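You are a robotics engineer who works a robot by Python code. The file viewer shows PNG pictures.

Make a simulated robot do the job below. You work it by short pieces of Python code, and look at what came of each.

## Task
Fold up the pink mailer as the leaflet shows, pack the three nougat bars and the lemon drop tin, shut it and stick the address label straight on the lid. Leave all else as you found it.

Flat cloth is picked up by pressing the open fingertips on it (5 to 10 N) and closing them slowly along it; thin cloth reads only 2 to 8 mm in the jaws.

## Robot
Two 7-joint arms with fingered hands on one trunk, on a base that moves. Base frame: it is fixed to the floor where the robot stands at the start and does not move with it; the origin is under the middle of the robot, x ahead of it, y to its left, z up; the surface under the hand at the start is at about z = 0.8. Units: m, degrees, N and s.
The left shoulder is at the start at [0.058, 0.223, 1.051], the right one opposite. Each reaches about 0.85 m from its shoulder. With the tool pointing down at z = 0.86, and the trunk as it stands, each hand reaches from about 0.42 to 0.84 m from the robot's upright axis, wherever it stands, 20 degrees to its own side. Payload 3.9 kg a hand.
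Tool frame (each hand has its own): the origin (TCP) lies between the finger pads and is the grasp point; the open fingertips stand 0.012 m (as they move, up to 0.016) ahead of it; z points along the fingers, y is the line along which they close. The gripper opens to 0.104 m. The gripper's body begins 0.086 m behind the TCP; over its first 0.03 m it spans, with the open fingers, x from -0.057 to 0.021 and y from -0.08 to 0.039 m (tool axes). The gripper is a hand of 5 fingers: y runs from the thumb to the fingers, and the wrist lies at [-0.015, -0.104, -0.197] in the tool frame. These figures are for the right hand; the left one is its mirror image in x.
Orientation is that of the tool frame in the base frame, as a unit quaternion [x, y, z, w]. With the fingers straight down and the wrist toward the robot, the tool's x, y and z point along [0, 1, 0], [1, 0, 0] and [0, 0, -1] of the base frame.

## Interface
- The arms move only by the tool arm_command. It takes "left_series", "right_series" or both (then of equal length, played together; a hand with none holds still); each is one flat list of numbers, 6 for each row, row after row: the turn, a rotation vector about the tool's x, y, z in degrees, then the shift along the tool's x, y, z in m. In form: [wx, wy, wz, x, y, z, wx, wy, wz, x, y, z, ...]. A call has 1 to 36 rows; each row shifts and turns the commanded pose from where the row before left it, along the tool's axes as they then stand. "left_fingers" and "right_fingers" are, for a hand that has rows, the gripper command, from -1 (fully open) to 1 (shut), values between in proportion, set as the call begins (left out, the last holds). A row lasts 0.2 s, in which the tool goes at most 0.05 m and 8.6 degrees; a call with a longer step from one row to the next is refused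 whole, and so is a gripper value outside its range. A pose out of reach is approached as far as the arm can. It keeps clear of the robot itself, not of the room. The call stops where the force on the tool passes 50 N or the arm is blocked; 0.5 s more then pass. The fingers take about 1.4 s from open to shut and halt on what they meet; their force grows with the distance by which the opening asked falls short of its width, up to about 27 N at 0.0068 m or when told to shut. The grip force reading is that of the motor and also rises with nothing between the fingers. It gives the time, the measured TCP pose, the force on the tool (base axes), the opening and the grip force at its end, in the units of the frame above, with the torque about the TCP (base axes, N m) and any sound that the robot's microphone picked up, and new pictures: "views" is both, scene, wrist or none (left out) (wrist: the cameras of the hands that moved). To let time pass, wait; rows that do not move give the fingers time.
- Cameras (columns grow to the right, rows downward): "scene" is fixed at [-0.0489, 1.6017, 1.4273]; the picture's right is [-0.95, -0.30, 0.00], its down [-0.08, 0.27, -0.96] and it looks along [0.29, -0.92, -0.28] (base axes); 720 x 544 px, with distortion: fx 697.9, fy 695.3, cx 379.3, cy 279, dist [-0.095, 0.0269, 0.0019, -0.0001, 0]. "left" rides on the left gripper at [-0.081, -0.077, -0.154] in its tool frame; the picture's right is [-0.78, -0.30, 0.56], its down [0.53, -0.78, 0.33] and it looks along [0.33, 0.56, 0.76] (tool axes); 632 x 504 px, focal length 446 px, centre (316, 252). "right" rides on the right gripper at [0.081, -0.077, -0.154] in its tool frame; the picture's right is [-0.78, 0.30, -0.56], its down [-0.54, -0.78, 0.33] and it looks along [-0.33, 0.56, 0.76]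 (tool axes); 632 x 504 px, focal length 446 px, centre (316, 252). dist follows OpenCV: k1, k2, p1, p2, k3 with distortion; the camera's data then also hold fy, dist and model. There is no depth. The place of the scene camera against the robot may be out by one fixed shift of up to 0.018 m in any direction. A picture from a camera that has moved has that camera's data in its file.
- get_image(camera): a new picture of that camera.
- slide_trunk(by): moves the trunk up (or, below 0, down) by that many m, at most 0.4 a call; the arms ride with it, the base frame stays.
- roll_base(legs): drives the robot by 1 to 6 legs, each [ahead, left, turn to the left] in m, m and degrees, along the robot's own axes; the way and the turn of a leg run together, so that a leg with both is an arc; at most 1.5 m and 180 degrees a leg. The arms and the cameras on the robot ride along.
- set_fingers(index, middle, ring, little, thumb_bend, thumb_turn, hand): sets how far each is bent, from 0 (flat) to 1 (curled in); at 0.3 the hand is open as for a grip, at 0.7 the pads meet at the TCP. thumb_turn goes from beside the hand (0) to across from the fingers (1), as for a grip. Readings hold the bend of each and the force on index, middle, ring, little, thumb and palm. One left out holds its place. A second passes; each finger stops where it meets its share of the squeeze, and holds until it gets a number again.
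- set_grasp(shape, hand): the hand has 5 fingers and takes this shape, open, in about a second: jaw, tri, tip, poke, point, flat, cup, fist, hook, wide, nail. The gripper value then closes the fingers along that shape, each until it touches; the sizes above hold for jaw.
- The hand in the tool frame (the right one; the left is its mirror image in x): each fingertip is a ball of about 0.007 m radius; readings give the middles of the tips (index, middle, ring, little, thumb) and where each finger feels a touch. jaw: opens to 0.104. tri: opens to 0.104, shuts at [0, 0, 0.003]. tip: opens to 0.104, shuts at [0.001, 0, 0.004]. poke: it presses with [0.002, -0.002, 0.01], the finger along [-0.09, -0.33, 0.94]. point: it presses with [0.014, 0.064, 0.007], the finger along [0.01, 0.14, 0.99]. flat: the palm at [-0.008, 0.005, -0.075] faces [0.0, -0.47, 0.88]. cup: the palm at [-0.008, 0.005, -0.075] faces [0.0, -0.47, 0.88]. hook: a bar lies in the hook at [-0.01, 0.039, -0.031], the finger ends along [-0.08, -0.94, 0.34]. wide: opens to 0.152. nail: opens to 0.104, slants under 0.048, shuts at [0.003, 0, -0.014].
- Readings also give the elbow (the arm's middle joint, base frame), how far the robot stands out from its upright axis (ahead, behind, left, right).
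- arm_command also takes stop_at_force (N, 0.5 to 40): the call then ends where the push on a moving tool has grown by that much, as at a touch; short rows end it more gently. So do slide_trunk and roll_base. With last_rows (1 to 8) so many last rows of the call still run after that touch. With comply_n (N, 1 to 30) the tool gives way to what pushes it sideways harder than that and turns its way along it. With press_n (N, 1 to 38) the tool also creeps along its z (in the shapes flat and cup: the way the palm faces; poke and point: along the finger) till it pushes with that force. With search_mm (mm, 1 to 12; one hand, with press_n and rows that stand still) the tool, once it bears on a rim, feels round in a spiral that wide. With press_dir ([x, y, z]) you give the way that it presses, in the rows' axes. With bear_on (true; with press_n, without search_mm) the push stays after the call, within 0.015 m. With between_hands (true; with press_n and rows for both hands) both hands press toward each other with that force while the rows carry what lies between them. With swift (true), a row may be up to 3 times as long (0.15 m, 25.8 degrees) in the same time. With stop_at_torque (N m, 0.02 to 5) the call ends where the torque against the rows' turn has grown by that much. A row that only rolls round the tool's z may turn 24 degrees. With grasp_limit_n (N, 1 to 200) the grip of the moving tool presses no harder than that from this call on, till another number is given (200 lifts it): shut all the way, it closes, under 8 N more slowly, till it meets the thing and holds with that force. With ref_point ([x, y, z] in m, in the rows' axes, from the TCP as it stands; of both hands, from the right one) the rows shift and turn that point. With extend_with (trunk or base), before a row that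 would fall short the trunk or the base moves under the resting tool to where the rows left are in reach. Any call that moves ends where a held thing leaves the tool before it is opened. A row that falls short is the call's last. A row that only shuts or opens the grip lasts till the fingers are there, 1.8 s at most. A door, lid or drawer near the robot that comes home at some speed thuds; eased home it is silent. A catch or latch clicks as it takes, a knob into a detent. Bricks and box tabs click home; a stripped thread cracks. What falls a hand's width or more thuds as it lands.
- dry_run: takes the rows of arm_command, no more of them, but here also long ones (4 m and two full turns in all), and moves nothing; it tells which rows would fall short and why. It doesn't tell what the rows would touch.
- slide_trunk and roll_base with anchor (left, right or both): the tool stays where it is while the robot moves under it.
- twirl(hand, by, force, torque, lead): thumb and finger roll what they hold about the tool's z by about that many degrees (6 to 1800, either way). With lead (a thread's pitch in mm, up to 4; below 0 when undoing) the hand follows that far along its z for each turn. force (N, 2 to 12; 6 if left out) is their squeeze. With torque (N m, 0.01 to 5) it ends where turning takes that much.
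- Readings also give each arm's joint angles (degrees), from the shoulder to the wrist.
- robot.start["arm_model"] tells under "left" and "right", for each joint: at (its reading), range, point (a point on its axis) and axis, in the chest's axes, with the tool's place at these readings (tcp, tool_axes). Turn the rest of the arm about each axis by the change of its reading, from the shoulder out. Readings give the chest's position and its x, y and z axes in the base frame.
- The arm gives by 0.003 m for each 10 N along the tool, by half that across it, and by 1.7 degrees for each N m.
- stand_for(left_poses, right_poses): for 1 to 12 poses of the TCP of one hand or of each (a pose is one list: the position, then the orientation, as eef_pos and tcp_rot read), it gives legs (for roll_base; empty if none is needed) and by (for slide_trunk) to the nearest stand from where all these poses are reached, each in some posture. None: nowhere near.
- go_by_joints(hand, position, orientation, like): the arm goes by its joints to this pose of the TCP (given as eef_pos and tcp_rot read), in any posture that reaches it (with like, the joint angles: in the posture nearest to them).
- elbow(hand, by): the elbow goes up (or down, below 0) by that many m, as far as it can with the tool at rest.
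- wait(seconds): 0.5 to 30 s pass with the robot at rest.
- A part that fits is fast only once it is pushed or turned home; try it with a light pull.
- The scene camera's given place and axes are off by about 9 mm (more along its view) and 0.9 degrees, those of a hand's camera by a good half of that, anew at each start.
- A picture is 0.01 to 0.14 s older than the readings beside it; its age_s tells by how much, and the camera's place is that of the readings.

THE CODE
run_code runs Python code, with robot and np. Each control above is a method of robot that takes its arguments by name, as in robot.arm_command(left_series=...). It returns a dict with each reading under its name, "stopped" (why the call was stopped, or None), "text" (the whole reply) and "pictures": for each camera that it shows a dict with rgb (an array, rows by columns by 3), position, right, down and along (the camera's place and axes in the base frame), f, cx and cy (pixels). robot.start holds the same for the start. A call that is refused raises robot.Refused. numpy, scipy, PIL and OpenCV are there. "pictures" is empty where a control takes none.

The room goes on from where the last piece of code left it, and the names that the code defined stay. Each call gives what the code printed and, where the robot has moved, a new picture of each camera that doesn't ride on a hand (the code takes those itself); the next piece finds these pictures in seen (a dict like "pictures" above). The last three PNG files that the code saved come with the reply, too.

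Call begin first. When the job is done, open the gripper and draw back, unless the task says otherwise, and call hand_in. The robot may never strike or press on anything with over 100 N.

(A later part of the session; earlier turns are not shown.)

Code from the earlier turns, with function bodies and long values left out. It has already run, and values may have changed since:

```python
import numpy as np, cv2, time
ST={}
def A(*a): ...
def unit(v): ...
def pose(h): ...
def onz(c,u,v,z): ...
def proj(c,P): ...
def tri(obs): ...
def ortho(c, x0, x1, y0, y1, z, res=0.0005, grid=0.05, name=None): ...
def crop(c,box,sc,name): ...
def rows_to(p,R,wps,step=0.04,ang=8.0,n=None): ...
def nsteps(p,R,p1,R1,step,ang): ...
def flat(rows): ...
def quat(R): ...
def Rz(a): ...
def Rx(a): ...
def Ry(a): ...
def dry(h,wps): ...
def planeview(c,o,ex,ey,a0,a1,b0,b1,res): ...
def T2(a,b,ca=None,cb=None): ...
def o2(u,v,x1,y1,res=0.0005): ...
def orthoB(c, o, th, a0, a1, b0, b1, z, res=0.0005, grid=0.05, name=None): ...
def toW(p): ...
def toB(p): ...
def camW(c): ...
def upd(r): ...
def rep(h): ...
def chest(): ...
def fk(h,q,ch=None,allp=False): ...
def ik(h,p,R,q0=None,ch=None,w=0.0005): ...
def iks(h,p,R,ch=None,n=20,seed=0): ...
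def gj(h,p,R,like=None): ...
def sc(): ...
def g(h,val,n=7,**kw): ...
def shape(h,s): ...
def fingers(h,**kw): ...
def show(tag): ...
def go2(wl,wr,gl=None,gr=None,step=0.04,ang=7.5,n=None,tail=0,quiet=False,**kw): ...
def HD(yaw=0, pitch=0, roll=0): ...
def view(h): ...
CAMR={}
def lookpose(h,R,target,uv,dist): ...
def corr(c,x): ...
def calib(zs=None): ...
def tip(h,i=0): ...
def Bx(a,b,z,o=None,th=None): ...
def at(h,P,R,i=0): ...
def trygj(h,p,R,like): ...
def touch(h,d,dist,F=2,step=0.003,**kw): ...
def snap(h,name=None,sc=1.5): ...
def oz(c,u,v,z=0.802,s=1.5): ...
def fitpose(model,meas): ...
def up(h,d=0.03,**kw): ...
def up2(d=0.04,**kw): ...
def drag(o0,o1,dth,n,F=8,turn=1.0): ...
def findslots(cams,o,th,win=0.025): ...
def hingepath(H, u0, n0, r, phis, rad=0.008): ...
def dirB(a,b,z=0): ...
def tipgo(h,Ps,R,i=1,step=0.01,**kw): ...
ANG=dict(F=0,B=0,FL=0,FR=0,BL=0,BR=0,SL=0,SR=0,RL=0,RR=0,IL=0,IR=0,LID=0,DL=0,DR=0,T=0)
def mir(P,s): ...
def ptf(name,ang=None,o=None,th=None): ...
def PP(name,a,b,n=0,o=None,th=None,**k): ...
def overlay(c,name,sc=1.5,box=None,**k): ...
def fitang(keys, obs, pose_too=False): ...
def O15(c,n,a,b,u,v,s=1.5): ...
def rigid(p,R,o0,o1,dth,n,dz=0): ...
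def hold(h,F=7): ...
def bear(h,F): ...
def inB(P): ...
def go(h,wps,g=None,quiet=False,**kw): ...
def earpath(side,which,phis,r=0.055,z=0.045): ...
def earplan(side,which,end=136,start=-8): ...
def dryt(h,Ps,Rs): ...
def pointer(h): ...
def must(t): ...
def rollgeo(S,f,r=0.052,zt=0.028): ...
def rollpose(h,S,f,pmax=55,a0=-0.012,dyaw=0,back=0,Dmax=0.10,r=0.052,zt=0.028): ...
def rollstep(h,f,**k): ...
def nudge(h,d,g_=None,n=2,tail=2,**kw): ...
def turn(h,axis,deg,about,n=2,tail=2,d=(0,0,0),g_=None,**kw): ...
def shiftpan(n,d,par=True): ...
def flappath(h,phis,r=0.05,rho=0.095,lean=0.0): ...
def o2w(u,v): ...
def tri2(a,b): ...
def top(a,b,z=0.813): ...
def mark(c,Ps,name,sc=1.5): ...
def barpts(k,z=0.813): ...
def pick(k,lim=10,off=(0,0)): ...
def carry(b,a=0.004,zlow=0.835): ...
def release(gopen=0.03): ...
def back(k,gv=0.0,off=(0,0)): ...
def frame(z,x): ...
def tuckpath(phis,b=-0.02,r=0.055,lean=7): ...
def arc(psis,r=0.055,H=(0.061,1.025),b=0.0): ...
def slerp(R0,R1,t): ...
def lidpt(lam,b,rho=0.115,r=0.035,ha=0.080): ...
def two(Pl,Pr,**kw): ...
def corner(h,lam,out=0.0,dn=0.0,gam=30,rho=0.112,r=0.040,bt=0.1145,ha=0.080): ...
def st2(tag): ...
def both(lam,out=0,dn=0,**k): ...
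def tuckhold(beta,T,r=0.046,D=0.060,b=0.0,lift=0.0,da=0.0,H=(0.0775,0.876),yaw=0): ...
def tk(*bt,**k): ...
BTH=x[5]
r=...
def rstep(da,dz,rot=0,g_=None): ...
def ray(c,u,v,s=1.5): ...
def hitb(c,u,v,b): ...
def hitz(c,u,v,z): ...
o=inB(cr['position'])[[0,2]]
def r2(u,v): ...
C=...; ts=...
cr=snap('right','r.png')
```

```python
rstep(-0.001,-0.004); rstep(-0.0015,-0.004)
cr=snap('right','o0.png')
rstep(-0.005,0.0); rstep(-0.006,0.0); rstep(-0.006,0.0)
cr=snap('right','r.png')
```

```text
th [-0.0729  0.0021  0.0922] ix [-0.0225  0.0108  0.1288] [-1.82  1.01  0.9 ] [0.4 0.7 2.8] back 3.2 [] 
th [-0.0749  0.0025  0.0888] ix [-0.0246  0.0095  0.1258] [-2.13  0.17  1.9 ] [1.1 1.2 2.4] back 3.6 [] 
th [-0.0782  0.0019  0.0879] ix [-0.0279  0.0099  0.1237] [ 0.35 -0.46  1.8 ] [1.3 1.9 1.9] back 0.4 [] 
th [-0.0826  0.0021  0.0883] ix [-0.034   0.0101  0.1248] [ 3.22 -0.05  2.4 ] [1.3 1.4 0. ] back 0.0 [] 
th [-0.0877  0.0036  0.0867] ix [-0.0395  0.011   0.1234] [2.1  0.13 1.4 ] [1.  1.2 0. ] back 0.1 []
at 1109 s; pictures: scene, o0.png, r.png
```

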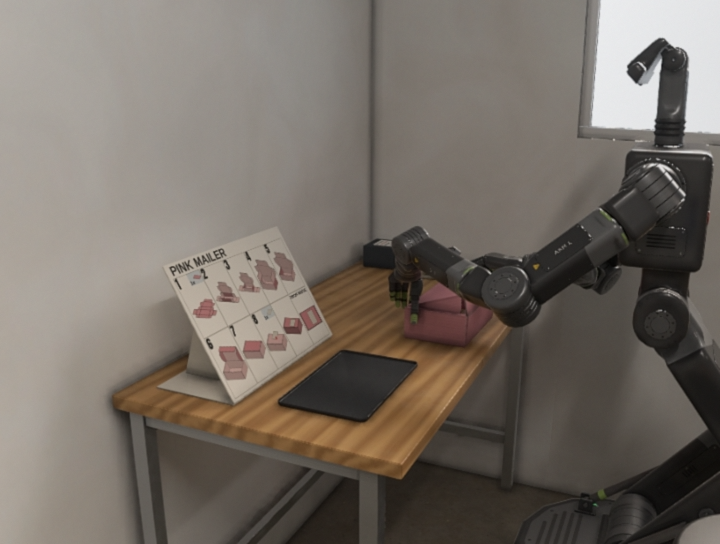

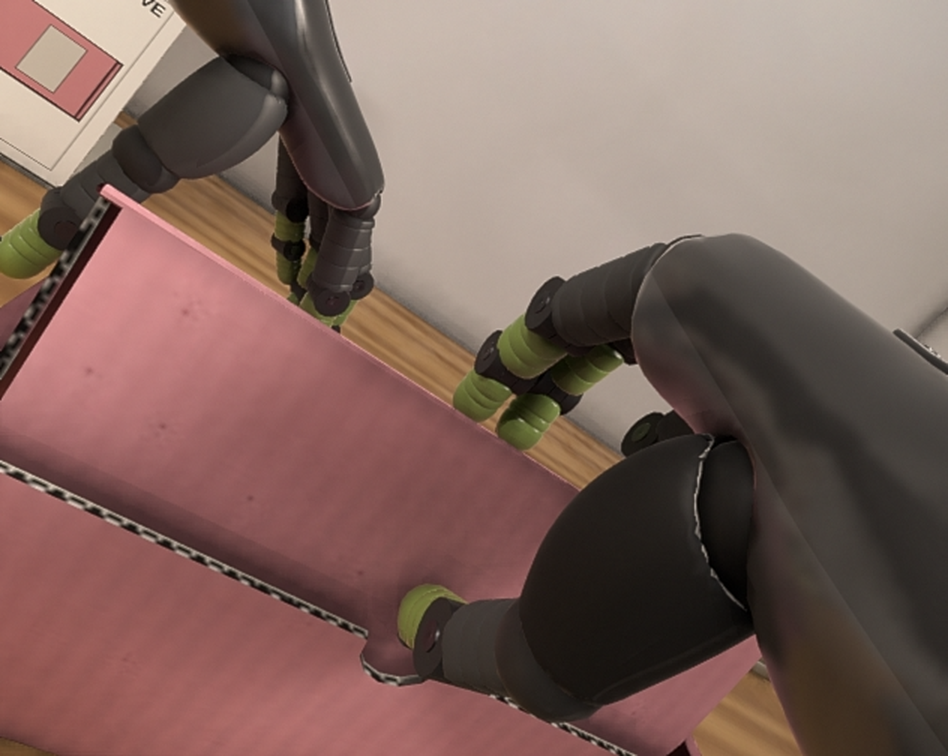

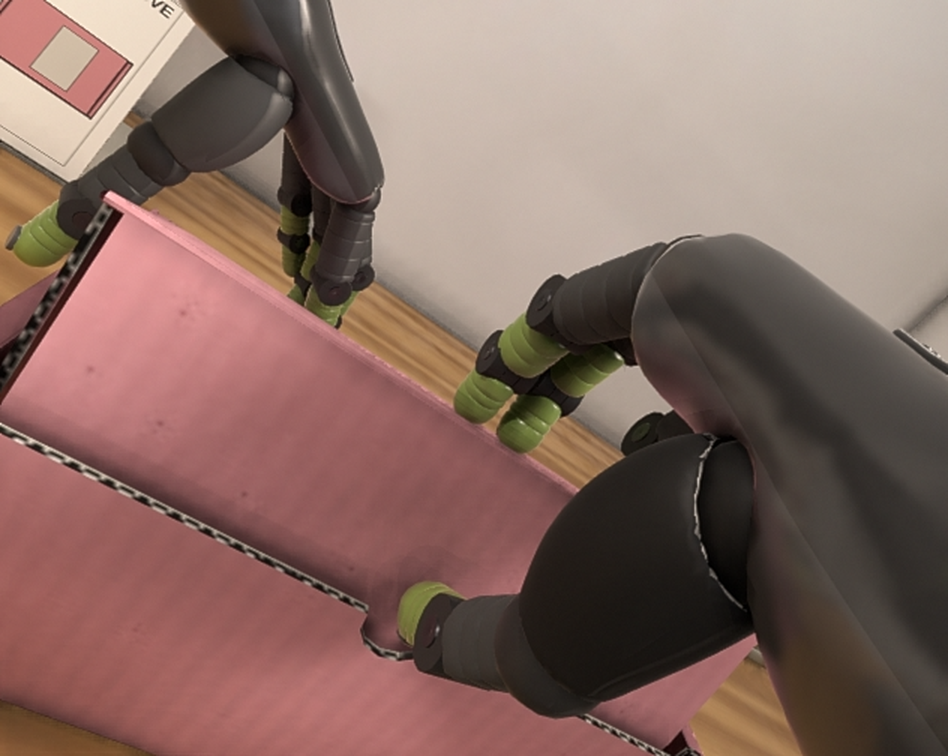

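```python
fingers('right',thumb_bend=0.3); print(ST['right_fingertips'],ST['right_finger forces'],inB(tip('right',4)))
for i in range(6):
    rstep(-0.0012,-0.0055)
    if sum(ST['right_finger forces'][:2])>9: break
cr=snap('right','r.png'); cl=snap('left','l.png')
```

```text
[[0.0085, 0.0303, 0.0039], [-0.0084, 0.0304, 0.004], [-0.0247, -0.0068, -0.0567], [-0.0374, -0.008, -0.0614], [-0.0051, -0.0591, 0.0011]] [1.0, 1.1, 0.1, 0.1, 0.0, 0.1] [-0.1114 -0.0015  0.071 ]
th [-0.1143 -0.0004  0.0677] ix [-0.04    0.0126  0.12  ] [0.93 0.71 2.  ] [1.3 1.5 0. ] back 0.1 [] 
th [-0.1152 -0.0011  0.0619] ix [-0.0429  0.0112  0.1132] [ 0.15 -0.49  2.1 ] [0.9 1.2 0.1] back 0.1 [] 
th [-0.1176 -0.0013  0.0569] ix [-0.0454  0.0108  0.1082] [0.4  0.04 2.3 ] [0.7 1.6 0.1] back 0.1 [] 
th [-0.1185 -0.0019  0.0498] ix [-0.0462  0.0104  0.1011] [ 0.55 -0.44  1.7 ] [0.4 1.3 0.1] back 0.1 [] 
th [-0.1194 -0.0007  0.0444] ix [-0.0471  0.0116  0.0957] [0.88 0.2  2.3 ] [0.6 1.4 0. ] back 0.1 [] 
th [-0.1219 -0.0007  0.0401] ix [-0.0496  0.0119  0.0914] [0.52 0.76 2.1 ] [0.4 1.5 0.1] back 0.0 []
at 1114 s; pictures: scene, r.png, l.png
```

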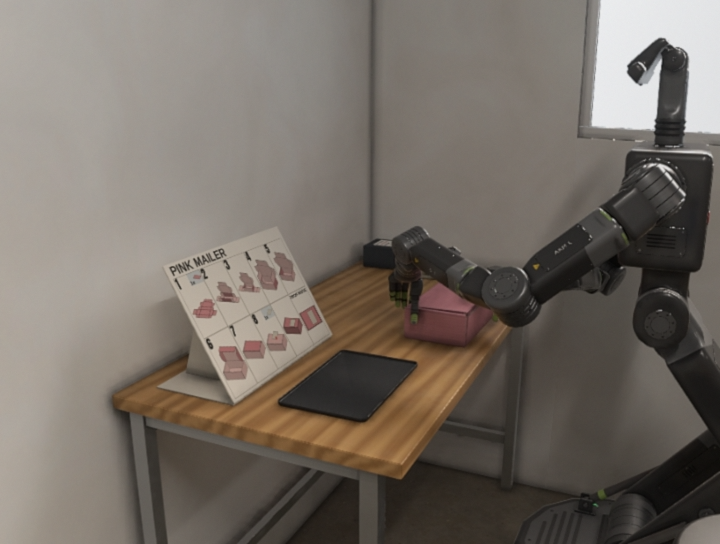

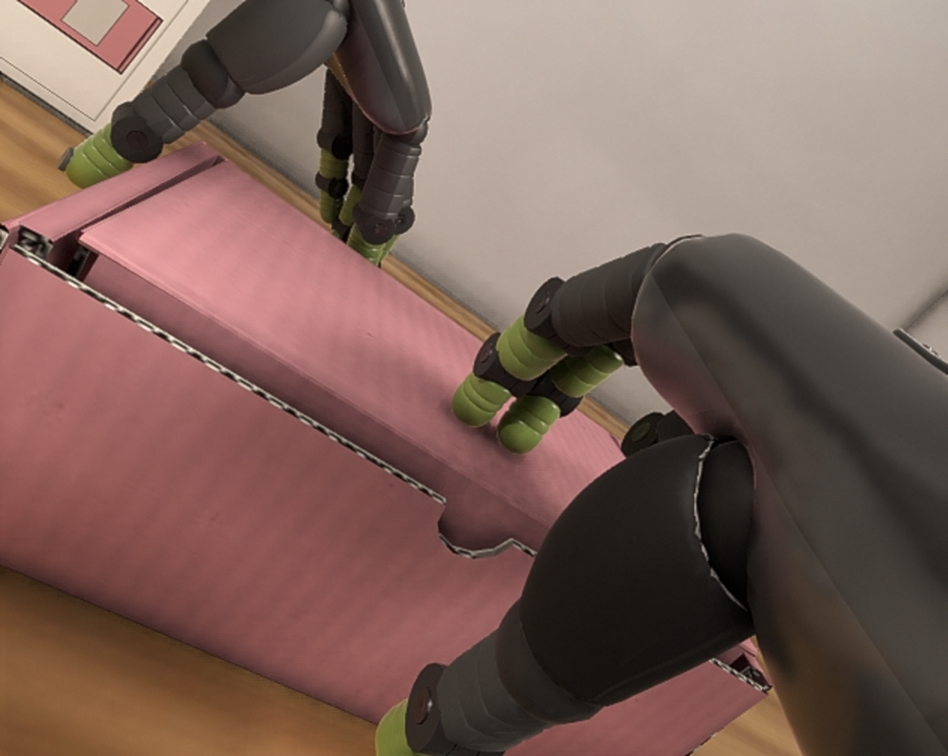

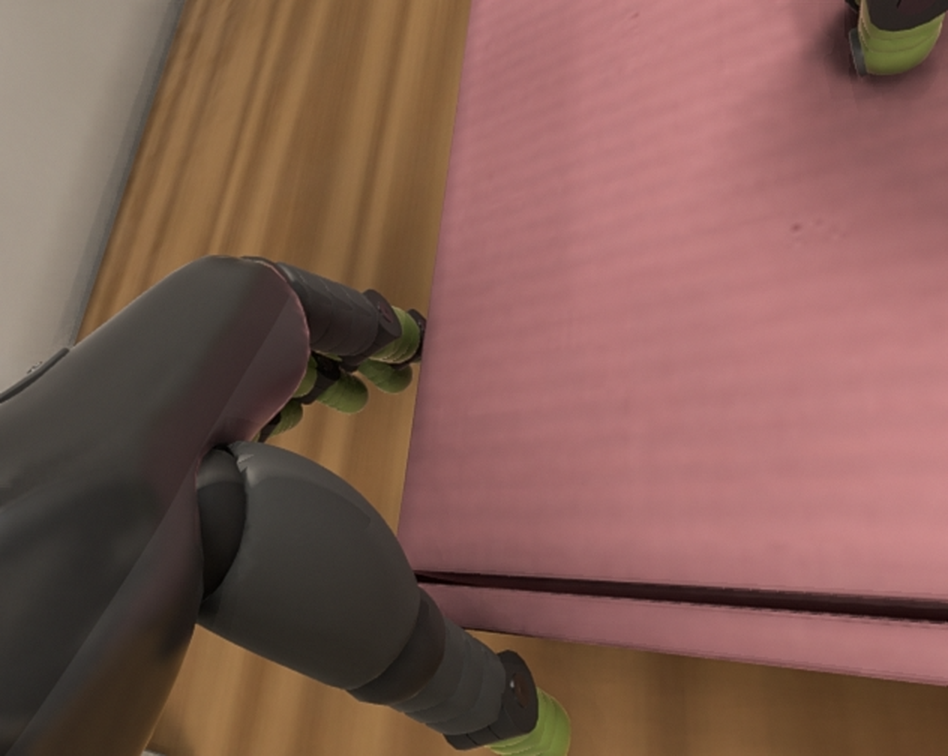

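```python
for i in range(6):
    rstep(0,-0.0025)
    if sum(ST['right_finger forces'][:2])>7 or inB(tip('right',0))[2]<0.079: break
cr=snap('right','r.png'); cl=snap('left','l.png')
```

```text
th [-0.1208 -0.0017  0.0367] ix [-0.0485  0.0107  0.0879] [1.29 1.05 3.  ] [0.4 1.4 0. ] back 0.0 [] 
th [-0.1213 -0.0019  0.0355] ix [-0.049   0.0104  0.0868] [0.7  0.08 3.1 ] [0.4 1.6 0.1] back 0.1 [] 
th [-0.1214 -0.0034  0.0323] ix [-0.0492  0.0091  0.0836] [-0.82  0.11  2.3 ] [0.4 1.7 0. ] back 0.0 [] 
th [-0.1199 -0.0027  0.0307] ix [-0.0477  0.0097  0.0822] [-0.13  1.19  3.5 ] [0.6 2.8 0. ] back 0.0 [] 
th [-0.1196 -0.0025  0.0301] ix [-0.0477  0.01    0.0819] [-0.93  0.2   6.7 ] [1.1 5.5 0. ] back 0.0 [] 
th [-0.1225 -0.0014  0.0288] ix [-0.0509  0.0106  0.0811] [-1.04 -1.52  9.5 ] [2.  7.6 0. ] back 0.1 []
at 1119 s; pictures: scene, r.png, l.png
```

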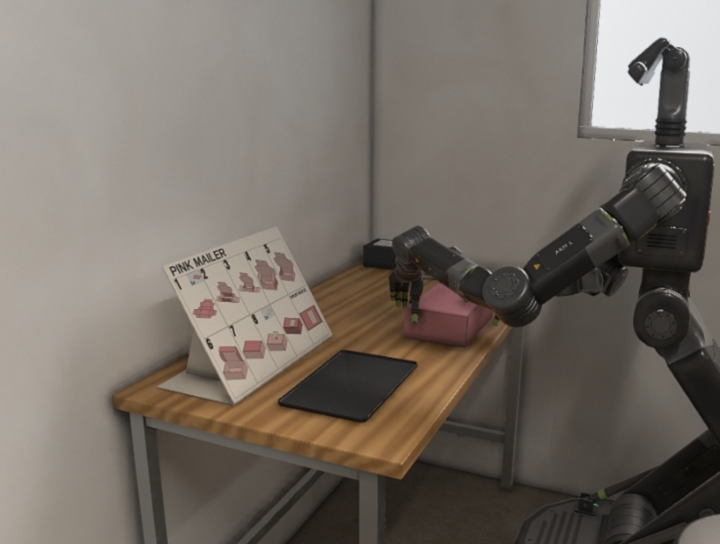

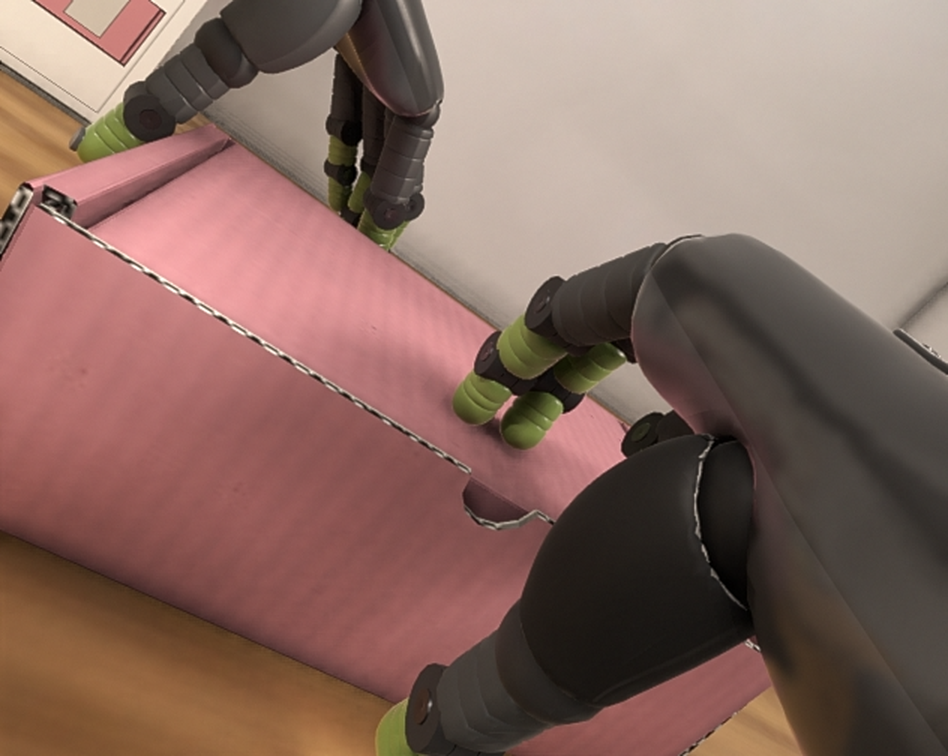

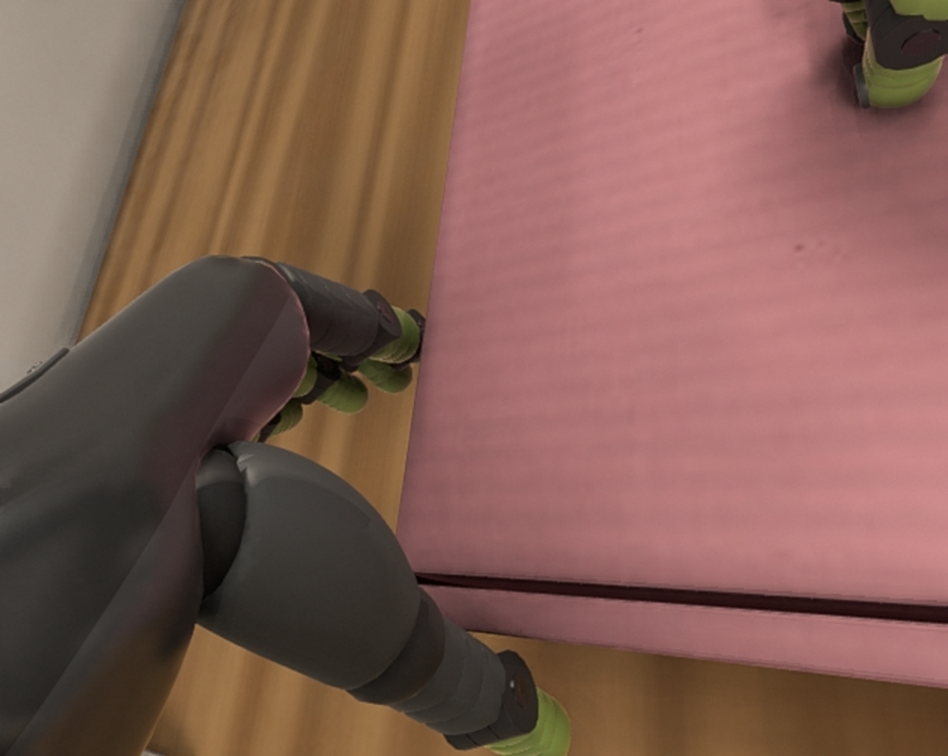

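```python
for i in range(4): rstep(0,0.004)
cr=snap('right','o0.png')
p,R=pose('right'); go('right',[(p+A(-0.01,0,0.05),R),(p+A(0.0,-0.05,0.09),R)],step=0.02)
p,R=pose('left'); w=[(p+A(0.005,0.005,0.05),R),(Bx(-0.01,0.17,0.96),HD(BTH-68,20)),(Bx(-0.03,0.25,0.95),HD(BTH-74,48))]
must(dry('left',w)); go('left',w,step=0.02,g=0.3)
upd(robot.wait(seconds=8))
ANG.update(LID=90,T=90,B=89)
cr=snap('right','r.png'); cl=snap('left','l.png')
```

```text
th [-0.121  -0.002   0.0302] ix [-0.049   0.0103  0.0818] [-0.81 -0.89  3.5 ] [0.8 3.4 0. ] back 0.1 [] 
th [-0.121  -0.0009  0.0336] ix [-0.0486  0.0113  0.0848] [0.1  0.01 0.2 ] [0.1 0.  0. ] back 0.0 [] 
th [-0.12   -0.0009  0.0371] ix [-0.0476  0.0113  0.0883] [-0.31 -0.84  0.2 ] [0.1 0.  0. ] back 0.0 [] 
th [-0.1201 -0.0003  0.0419] ix [-0.0477  0.0119  0.0931] [-0.51  0.04  0.1 ] [0.  0.1 0. ] back 0.0 [] 
right p [ 0.0636 -0.0943  0.9692] z [ 0.61 -0.02 -0.79] y [ 0.79 -0.02  0.61] F [ 0.37 -0.66 -0.1 ] gap 0.0736 ff [0.0, 0.0, 0.0, 0.0, 0.0, 0.0] elb [-0.19 -0.37  0.92] stop: None
left p [0.1082 0.2018 0.9507] z [ 0.2  -0.72 -0.67] y [ 0.18 -0.64  0.74] F [-1.71  0.01 -0.9 ] gap 0.035 ff [0.0, 0.0, 0.0, 0.0, 0.1, 0.0] elb [-0.23  0.38  0.97] stop: None
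at 1135 s; pictures: scene, o0.png, r.png, l.png
```

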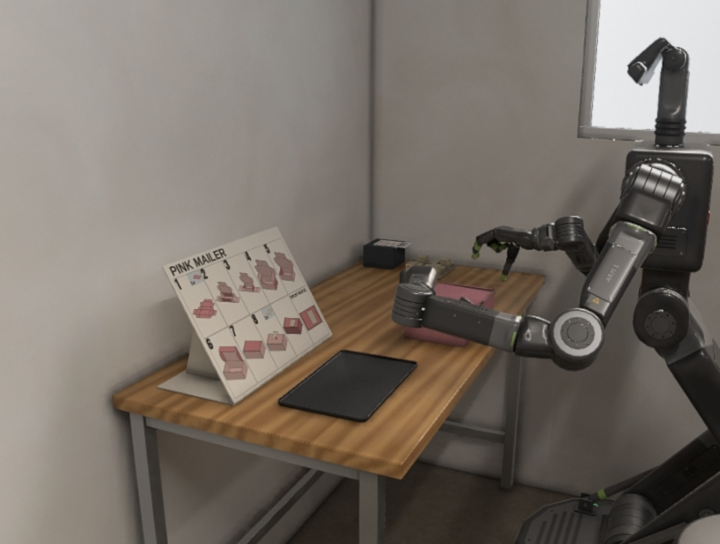

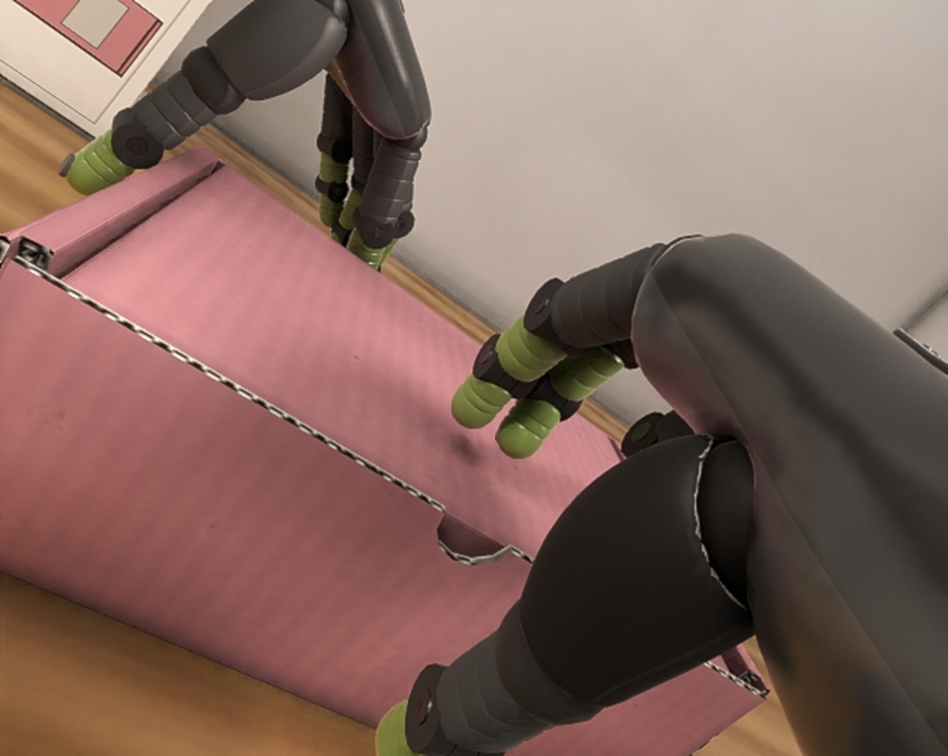

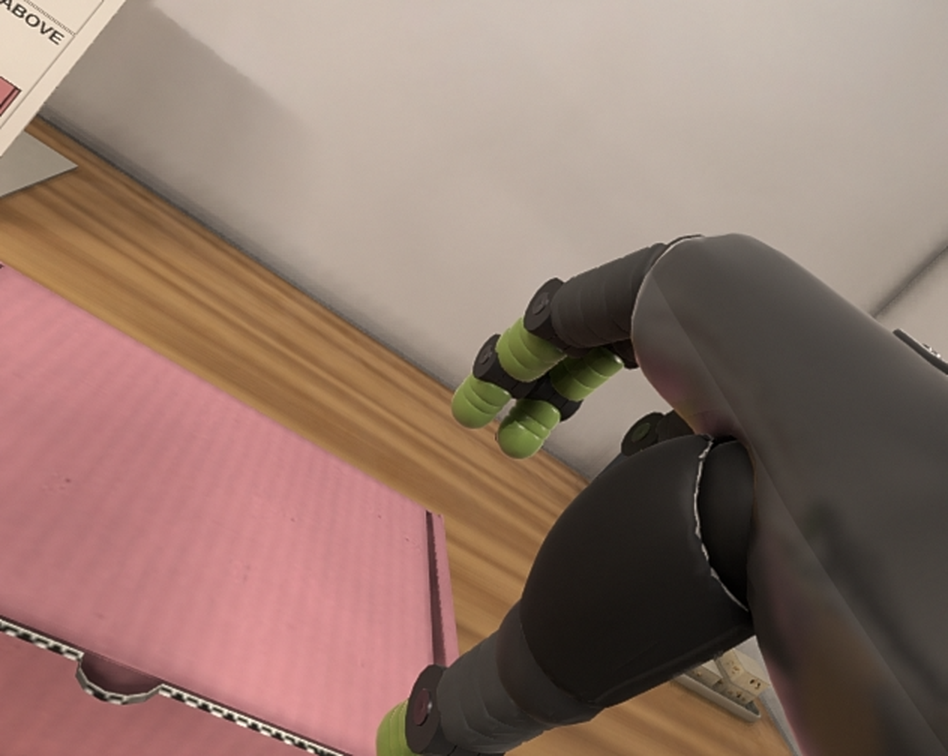

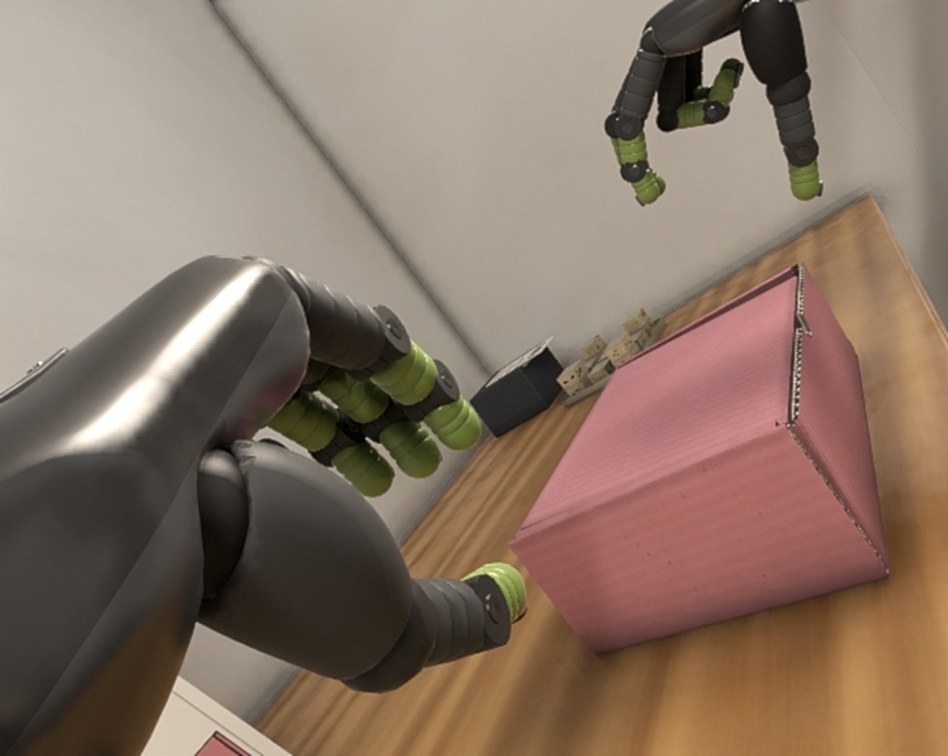

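```python
obs=[O15(cl,'SL',-0.077,0.122,888,575),O15(cl,'SL',0.077,0.122,597,654),O15(cl,'SL',0.077,0.201,509,543),O15(cl,'SL',-0.077,0.201,786,427),O15(cl,'SR',-0.077,-0.201,801,264),O15(cr,'SR',0.077,-0.201,443,514),O15(cr,'F',-0.153,0.0,118,675)]
x=fitang([],obs,True); BO=x[:2]/1000; BTH=x[2]
shape('right','jaw')
wl=[(A(0.02,0.30,0.97),HD(-55,35))]; wr=[(A(0.06,-0.33,0.99),HD(5,35))]
must(dry('left',wl)); must(dry('right',wr)); go2(wl,wr,gr=0.5,step=0.025)
print(ST['left_joint angles'],ST['right_joint angles'],ST['stands out'])
r=upd(robot.roll_base(legs=[[0.15,-0.08,0]])); print(r['stopped'],ST['robot x, y, heading']); rep('left'); rep('right')
LB=A(0.50,-0.556,0.876)
for R,uv,d in ((HD(0,20),(170,250),0.27),(HD(-25,50),(170,250),0.27),(HD(-10,60),(170,250),0.27)):
    p=lookpose('right',R,LB,uv,d); print(p,p+R@CAMR['right'][0],dry('right',[(p,R)]).split('\n')[0])
```

```text
{} [128.2593 -42.5692  -1.1606] res [ 3.2  0.7 -0.4 -0.5  0.9 -1.2  0.7 -1.6 -1.  -2.6  0.8  3.1  0.1 -5.5]
Traceback (most recent call last):
  File "code181", line 5, in <module>
    must(dry('left',wl)); must(dry('right',wr)); go2(wl,wr,gr=0.5,step=0.025)
                          ~~~~^^^^^^^^^^^^^^^^^
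  File "code81", line 4, in must
    if not t.startswith('every'): raise RuntimeError(t)
                                  ^^^^^^^^^^^^^^^^^^^^^
RuntimeError: right hand would fall short: row 1 (row 1: joint 4 at its end (1 is at the shoulder); short by 0.129 m and 4.0 degrees; another posture of the arm reaches the last pose; with extend_with the robot looks for a place from which the rows are in reach)
at 1137 s; pictures: scene
```

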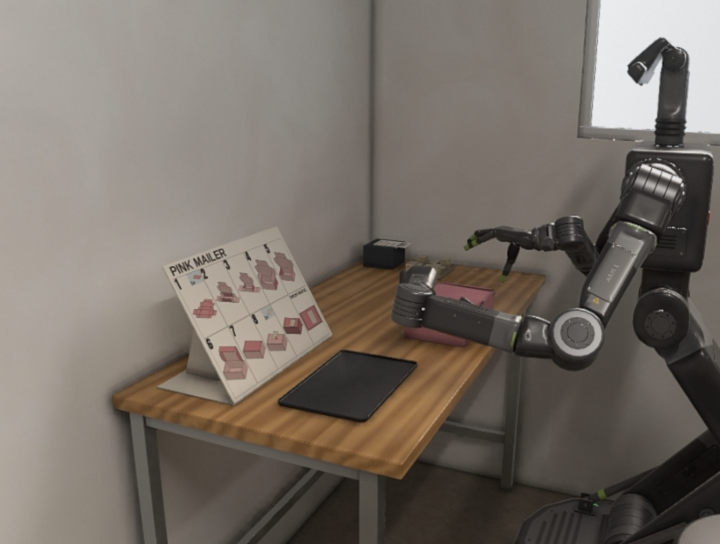

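```python
wl=[(A(0.06,0.25,0.96),HD(-65,40)),(A(0.02,0.30,0.97),HD(-55,35))]; wr=[(A(0.16,-0.15,0.99),HD(0,37)),(A(0.19,-0.33,0.98),HD(5,40))]
must(dry('left',wl)); must(dry('right',wr)); go2(wl,wr,gr=0.5,step=0.025)
print(ST['left_joint angles'],ST['right_joint angles'],ST['stands out'])
r=upd(robot.roll_base(legs=[[0.15,-0.08,0]])); print(r['stopped'],ST['robot x, y, heading']); rep('left'); rep('right')
LB=A(0.50,-0.556,0.876)
for R,uv,d in ((HD(0,20),(170,250),0.27),(HD(-25,50),(170,250),0.27),(HD(-10,60),(170,250),0.27)):
    p=lookpose('right',R,LB,uv,d); print(p,p+R@CAMR['right'][0],dry('right',[(p,R)]).split('\n')[0])
cr=snap('right','r.png')
```

```text
left p [0.0197 0.3001 0.9685] z [ 0.33 -0.47 -0.82] y [ 0.47 -0.67  0.57] F [-0.12  0.19 -0.8 ] gap 0.035 ff [0.0, 0.0, 0.0, 0.0, 0.1, 0.0] elb [-0.38  0.43  1.01] stop: None
right p [ 0.1924 -0.3305  0.9793] z [ 0.64  0.06 -0.77] y [0.76 0.06 0.64] F [ 0.46 -0.55 -0.2 ] gap 0.0252 ff [0.1, 0.1, 0.1, 0.0, 0.0, 0.1] elb [-0.25 -0.56  1.06] stop: None
[-16.5, 49.5, 28.4, 106.0, 117.0, -67.9, -65.7] [22.7, 61.4, -37.1, 118.7, -5.9, -40.7, 70.9] [0.565, 0.353, 0.583, 0.584]
stopped in leg 1: the robot was blocked (the scanner: something stands in an arm's way); the commanded pose is now the measured one [-0.2538 -0.1018  0.4893]
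left p [0.1102 0.2538 0.9695] z [ 0.33 -0.47 -0.82] y [ 0.47 -0.67  0.57] F [-0.44  0.35  0.3 ] gap 0.035 ff [0.0, 0.1, 0.1, 0.0, 0.0, 0.0] elb [-0.28  0.38  1.01] stop: stopped in leg 1: the robot was blocked (the scanner: something stands in an arm's way); the commanded pose is now the measured one
right p [ 0.28   -0.3779  0.9785] z [ 0.64  0.06 -0.76] y [0.76 0.07 0.64] F [ 0.11 -0.99  0.8 ] gap 0.0252 ff [0.0, 0.1, 0.0, 0.0, 0.0, 0.1] elb [-0.16 -0.61  1.06] stop: stopped in leg 1: the robot was blocked (the scanner: something stands in an arm's way); the commanded pose is now the measured one
[ 0.4301 -0.6164  0.9449] [ 0.3058 -0.5363  1.0625] every row is in reach
[ 0.3884 -0.5706  0.9007] [ 0.2714 -0.4276  0.9405] every row is in reach
[ 0.3932 -0.5985  0.8838] [ 0.2388 -0.4899  0.8941] every row is in reach
at 1148 s; pictures: scene, r.png
```

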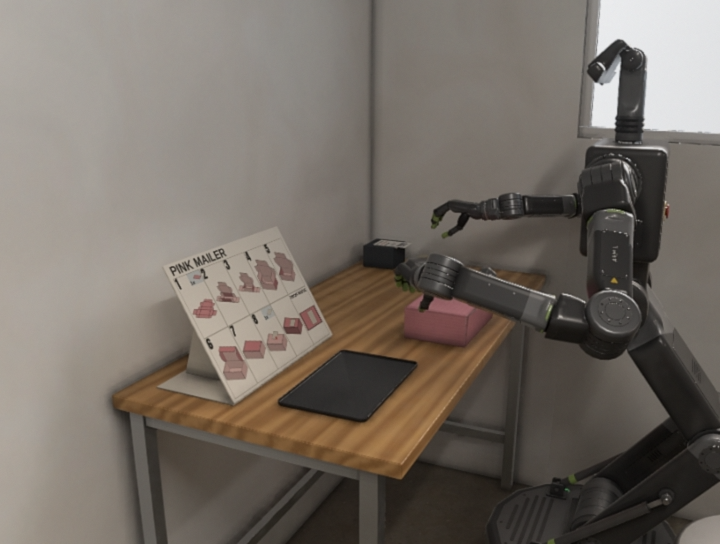

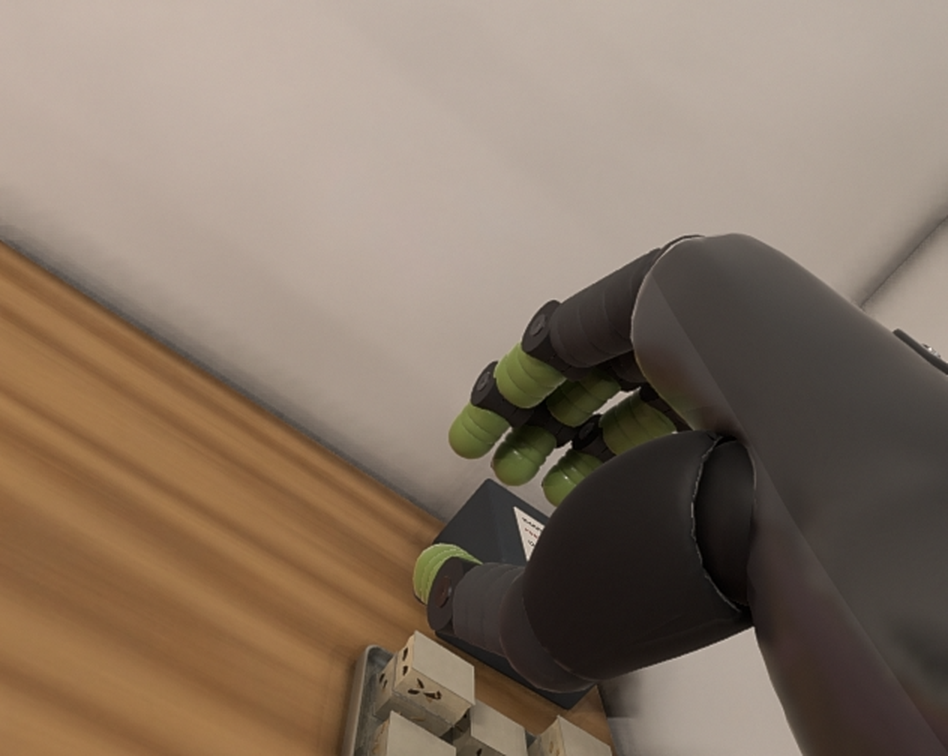

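```python
r=upd(robot.elbow(hand='right',by=-0.15)); rep('right'); print(ST['right_joint angles'])
r=upd(robot.roll_base(legs=[[0.05,0,0]])); print(r['stopped'],ST['robot x, y, heading']); rep('right')
R=HD(-25,35); p=lookpose('right',R,LB,(190,260),0.27); print(p)
q,e,a,pts=ik('right',p,R); print(q,pts[3],pts[5])
print(dry('right',[(p,R)]))
```

```text
right p [ 0.28   -0.3776  0.9786] z [ 0.64  0.06 -0.76] y [0.76 0.07 0.65] F [ 0.47 -0.65  0.1 ] gap 0.0252 ff [0.0, 0.1, 0.0, 0.0, 0.1, 0.0] elb [-0.18 -0.45  0.91] stop: None
[7.1, 23.3, 2.8, 118.5, 20.5, -46.2, 6.4]
None [-0.1975 -0.1007  0.2893]
right p [ 0.3351 -0.377   0.9773] z [ 0.64  0.06 -0.77] y [0.76 0.07 0.64] F [ 0.35  0.44 -0.1 ] gap 0.0252 ff [0.0, 0.1, 0.1, 0.1, 0.0, 0.1] elb [-0.13 -0.45  0.91] stop: None
[ 0.4029 -0.5636  0.923 ]
[ 20.9308  17.7985  13.0365  89.3656  -3.9319 -42.4167  16.2763] [-0.0613 -0.4238  0.9254] [ 0.2165 -0.4933  1.0246]
every row is in reach
right fingertips at the last pose, as now bent (base frame): [[0.506, -0.609, 0.932], [0.498, -0.624, 0.932], [0.487, -0.638, 0.936], [0.476, -0.647, 0.947], [0.474, -0.597, 0.91]]
at 1151 s; pictures: scene
```

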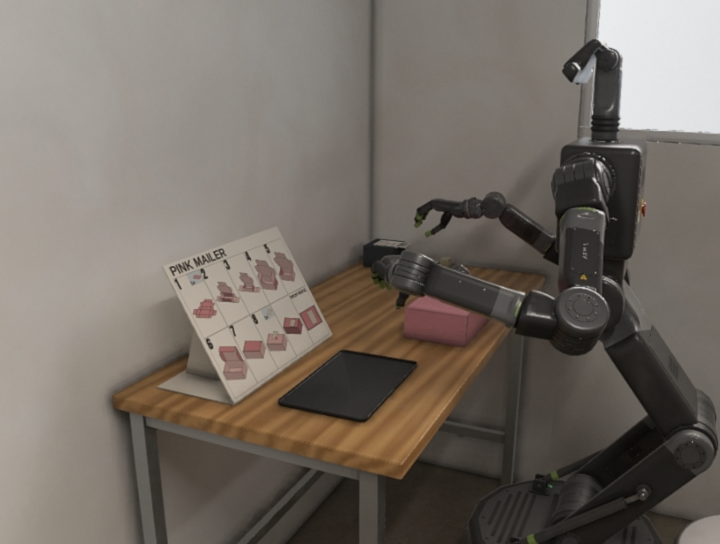

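```python
go('right',(p,R),step=0.025,tail=2); v1=snap('right','o0.png')
R2=HD(-55,50); p2=lookpose('right',R2,A(0.47,-0.55,0.87),(200,280),0.27); print(p2,p2+R2@CAMR['right'][0])
q,e,a,pts=ik('right',p2,R2); print(q,pts[3],pts[5])
print(dry('right',[(p2,R2)]))
```

```text
right p [ 0.4016 -0.5637  0.9247] z [ 0.52 -0.24 -0.82] y [ 0.74 -0.35  0.58] F [-0.24  0.38 -0.7 ] gap 0.0252 ff [0.1, 0.1, 0.1, 0.0, 0.0, 0.0] elb [-0.06 -0.42  0.92] stop: None
[ 0.3875 -0.4968  0.8997] [ 0.3577 -0.3145  0.9395]
[ 21.8538   5.6351  -5.239   79.8309 -73.3223 -60.8812  76.524 ] [-0.0502 -0.3488  0.9123] [ 0.2501 -0.3267  0.9465]
every row is in reach
right fingertips at the last pose, as now bent (base frame): [[0.494, -0.548, 0.912], [0.479, -0.556, 0.912], [0.463, -0.562, 0.915], [0.446, -0.562, 0.925], [0.475, -0.527, 0.881]]
at 1154 s; pictures: scene, o0.png
```

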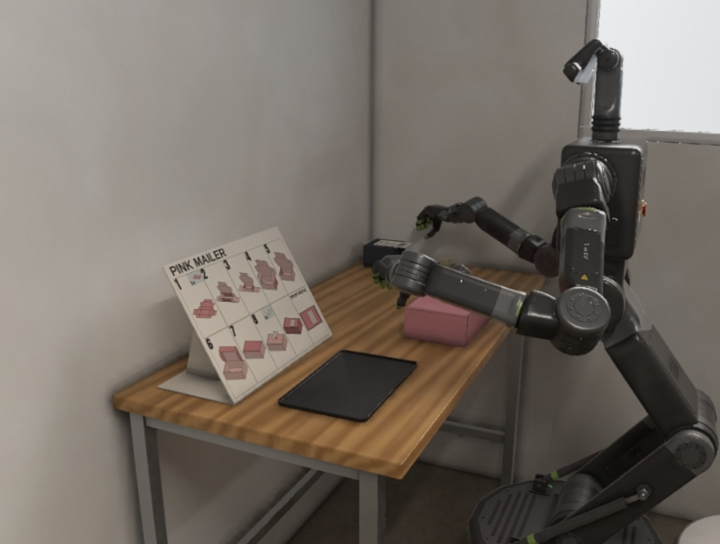

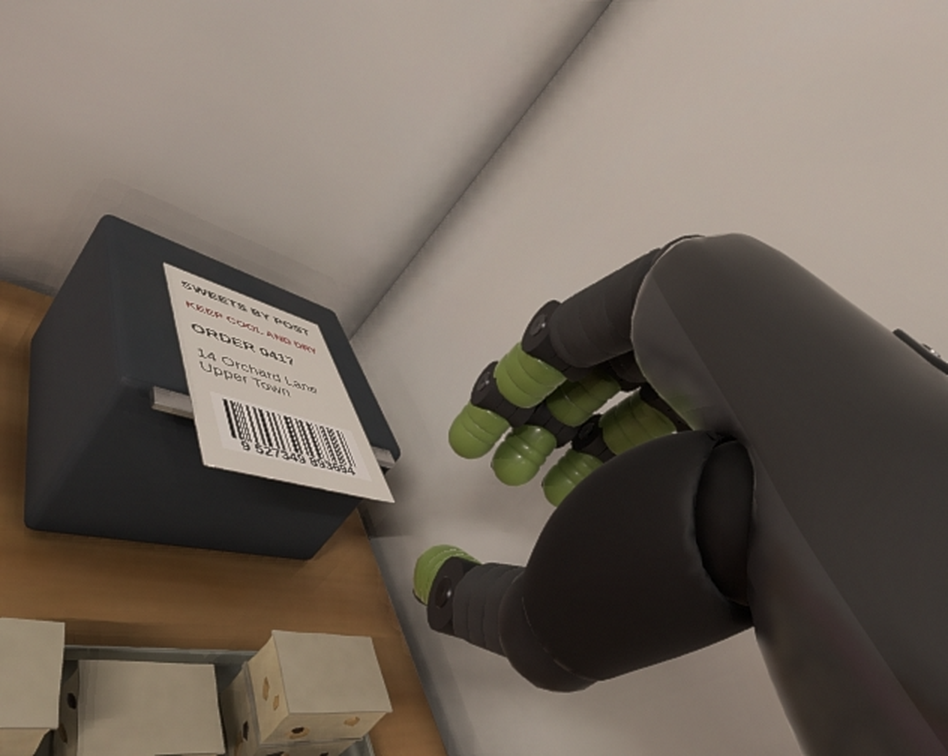

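```python
p2=p2+A(0,0,0.02); must(dry('right',[(p2,R2)])); go('right',(p2,R2),step=0.02,ang=5,tail=2); v2=snap('right','o1.png'); print(ST['right_joint angles'])
```

```text
right p [ 0.3859 -0.4973  0.9209] z [ 0.44 -0.63 -0.64] y [ 0.37 -0.52  0.77] F [0.  0.  0.3] gap 0.0252 ff [0.1, 0.0, 0.0, 0.0, 0.0, 0.0] elb [-0.05 -0.34  0.91] stop: None
[21.9, 3.5, -2.6, 83.8, -73.5, -59.8, 71.4]
at 1156 s; pictures: scene, o1.png
```

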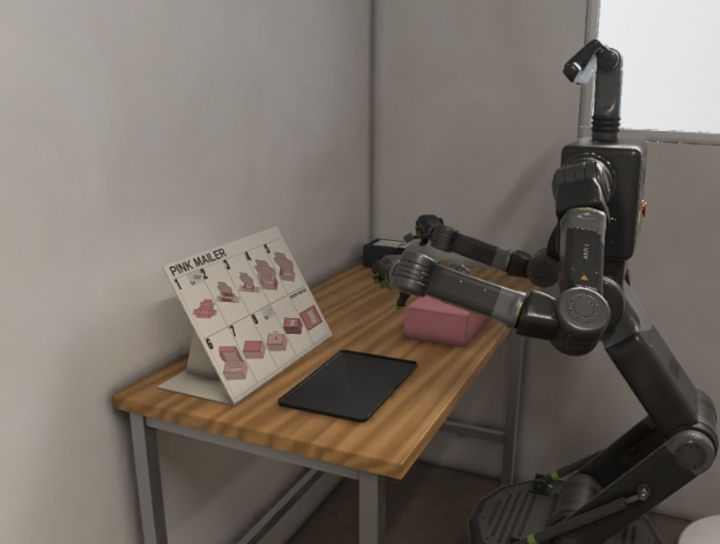

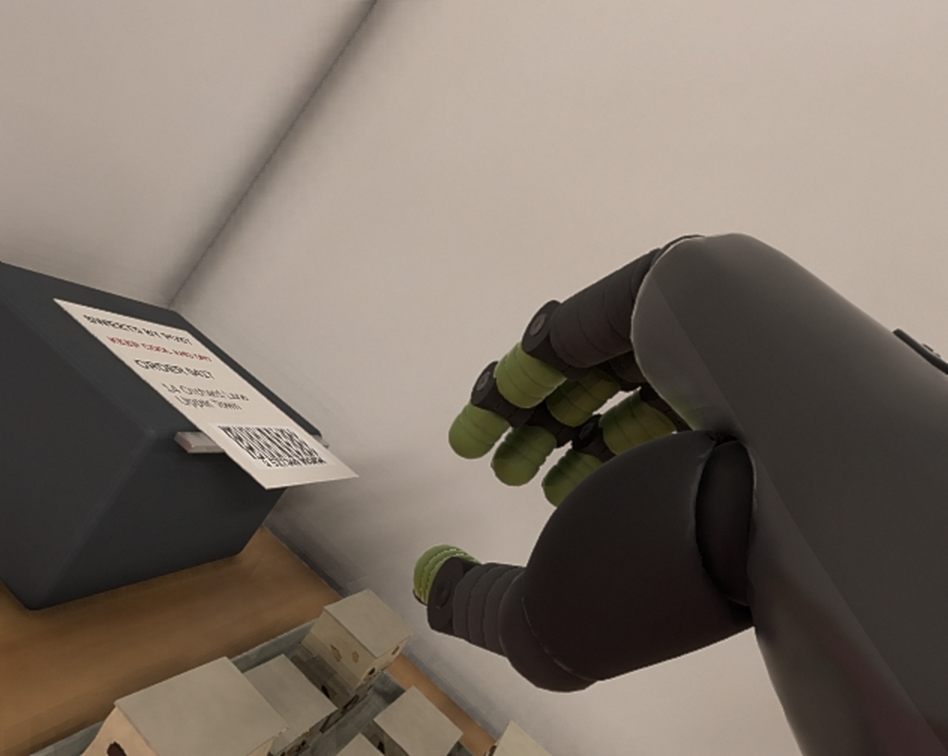

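```python
def t15(*o): return tri([(c,u/1.5-0.5+0.5/1.5,v/1.5-0.5+0.5/1.5) for c,u,v in o])
LC={}
for n,a,b in (('FL',(203,465),(266,489)),('FR',(395,502),(359,477)),('BL',(163,263),(54,299)),('BR',(317,322),(184,331)),('bar',(153,401),(187,447)),('cube1',(273,630),(324,607)),('cube2',(371,637),(367,589)),('cube3',(391,711),(414,632)),('base',(27,527),(33,609))):
    r=t15((v1,*a),(v2,*b)); print(n,r); LC[n]=r[0]
print(np.linalg.norm(LC['FL']-LC['FR']),np.linalg.norm(LC['FL']-LC['BL']),np.linalg.norm(LC['FR']-LC['BR']))
crop(v1,(90,150,290,350),4.5,'o0.png'); crop(v2,(20,180,260,350),4,'o1.png')
```

```text
FL (array([ 0.4871, -0.4885,  0.8998]), [[-42.7, -116.7], [-59.0, -95.7]])
FR (array([ 0.4997, -0.5324,  0.9026]), [[-85.5, -126.2], [-79.5, -92.2]])
BL (array([ 0.552 , -0.4793,  0.9063]), [[-35.3, -64.9], [-12.4, -59.5]])
BR (array([ 0.5562, -0.5166,  0.9094]), [[-69.2, -79.0], [-41.3, -65.9]])
bar (array([ 0.5016, -0.4792,  0.8998]), [[-32.1, -99.2], [-41.8, -89.1]])
cube1 (array([ 0.4732, -0.5123,  0.879 ]), [[-57.5, -158.3], [-70.4, -117.8]])
cube2 (array([ 0.4799, -0.5355,  0.8803]), [[-79.8, -160.5], [-79.7, -113.6]])
cube3 (array([ 0.4622, -0.5385,  0.878 ]), [[-84.1, -181.9], [-88.6, -119.7]])
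base (array([ 0.5043, -0.4718,  0.8586]), [[-3.9, -125.0], [-7.4, -126.8]])
0.04570366106703016 0.06588456584321296 0.059100520983061476
at 1156 s; pictures: o0.png, o1.png
```

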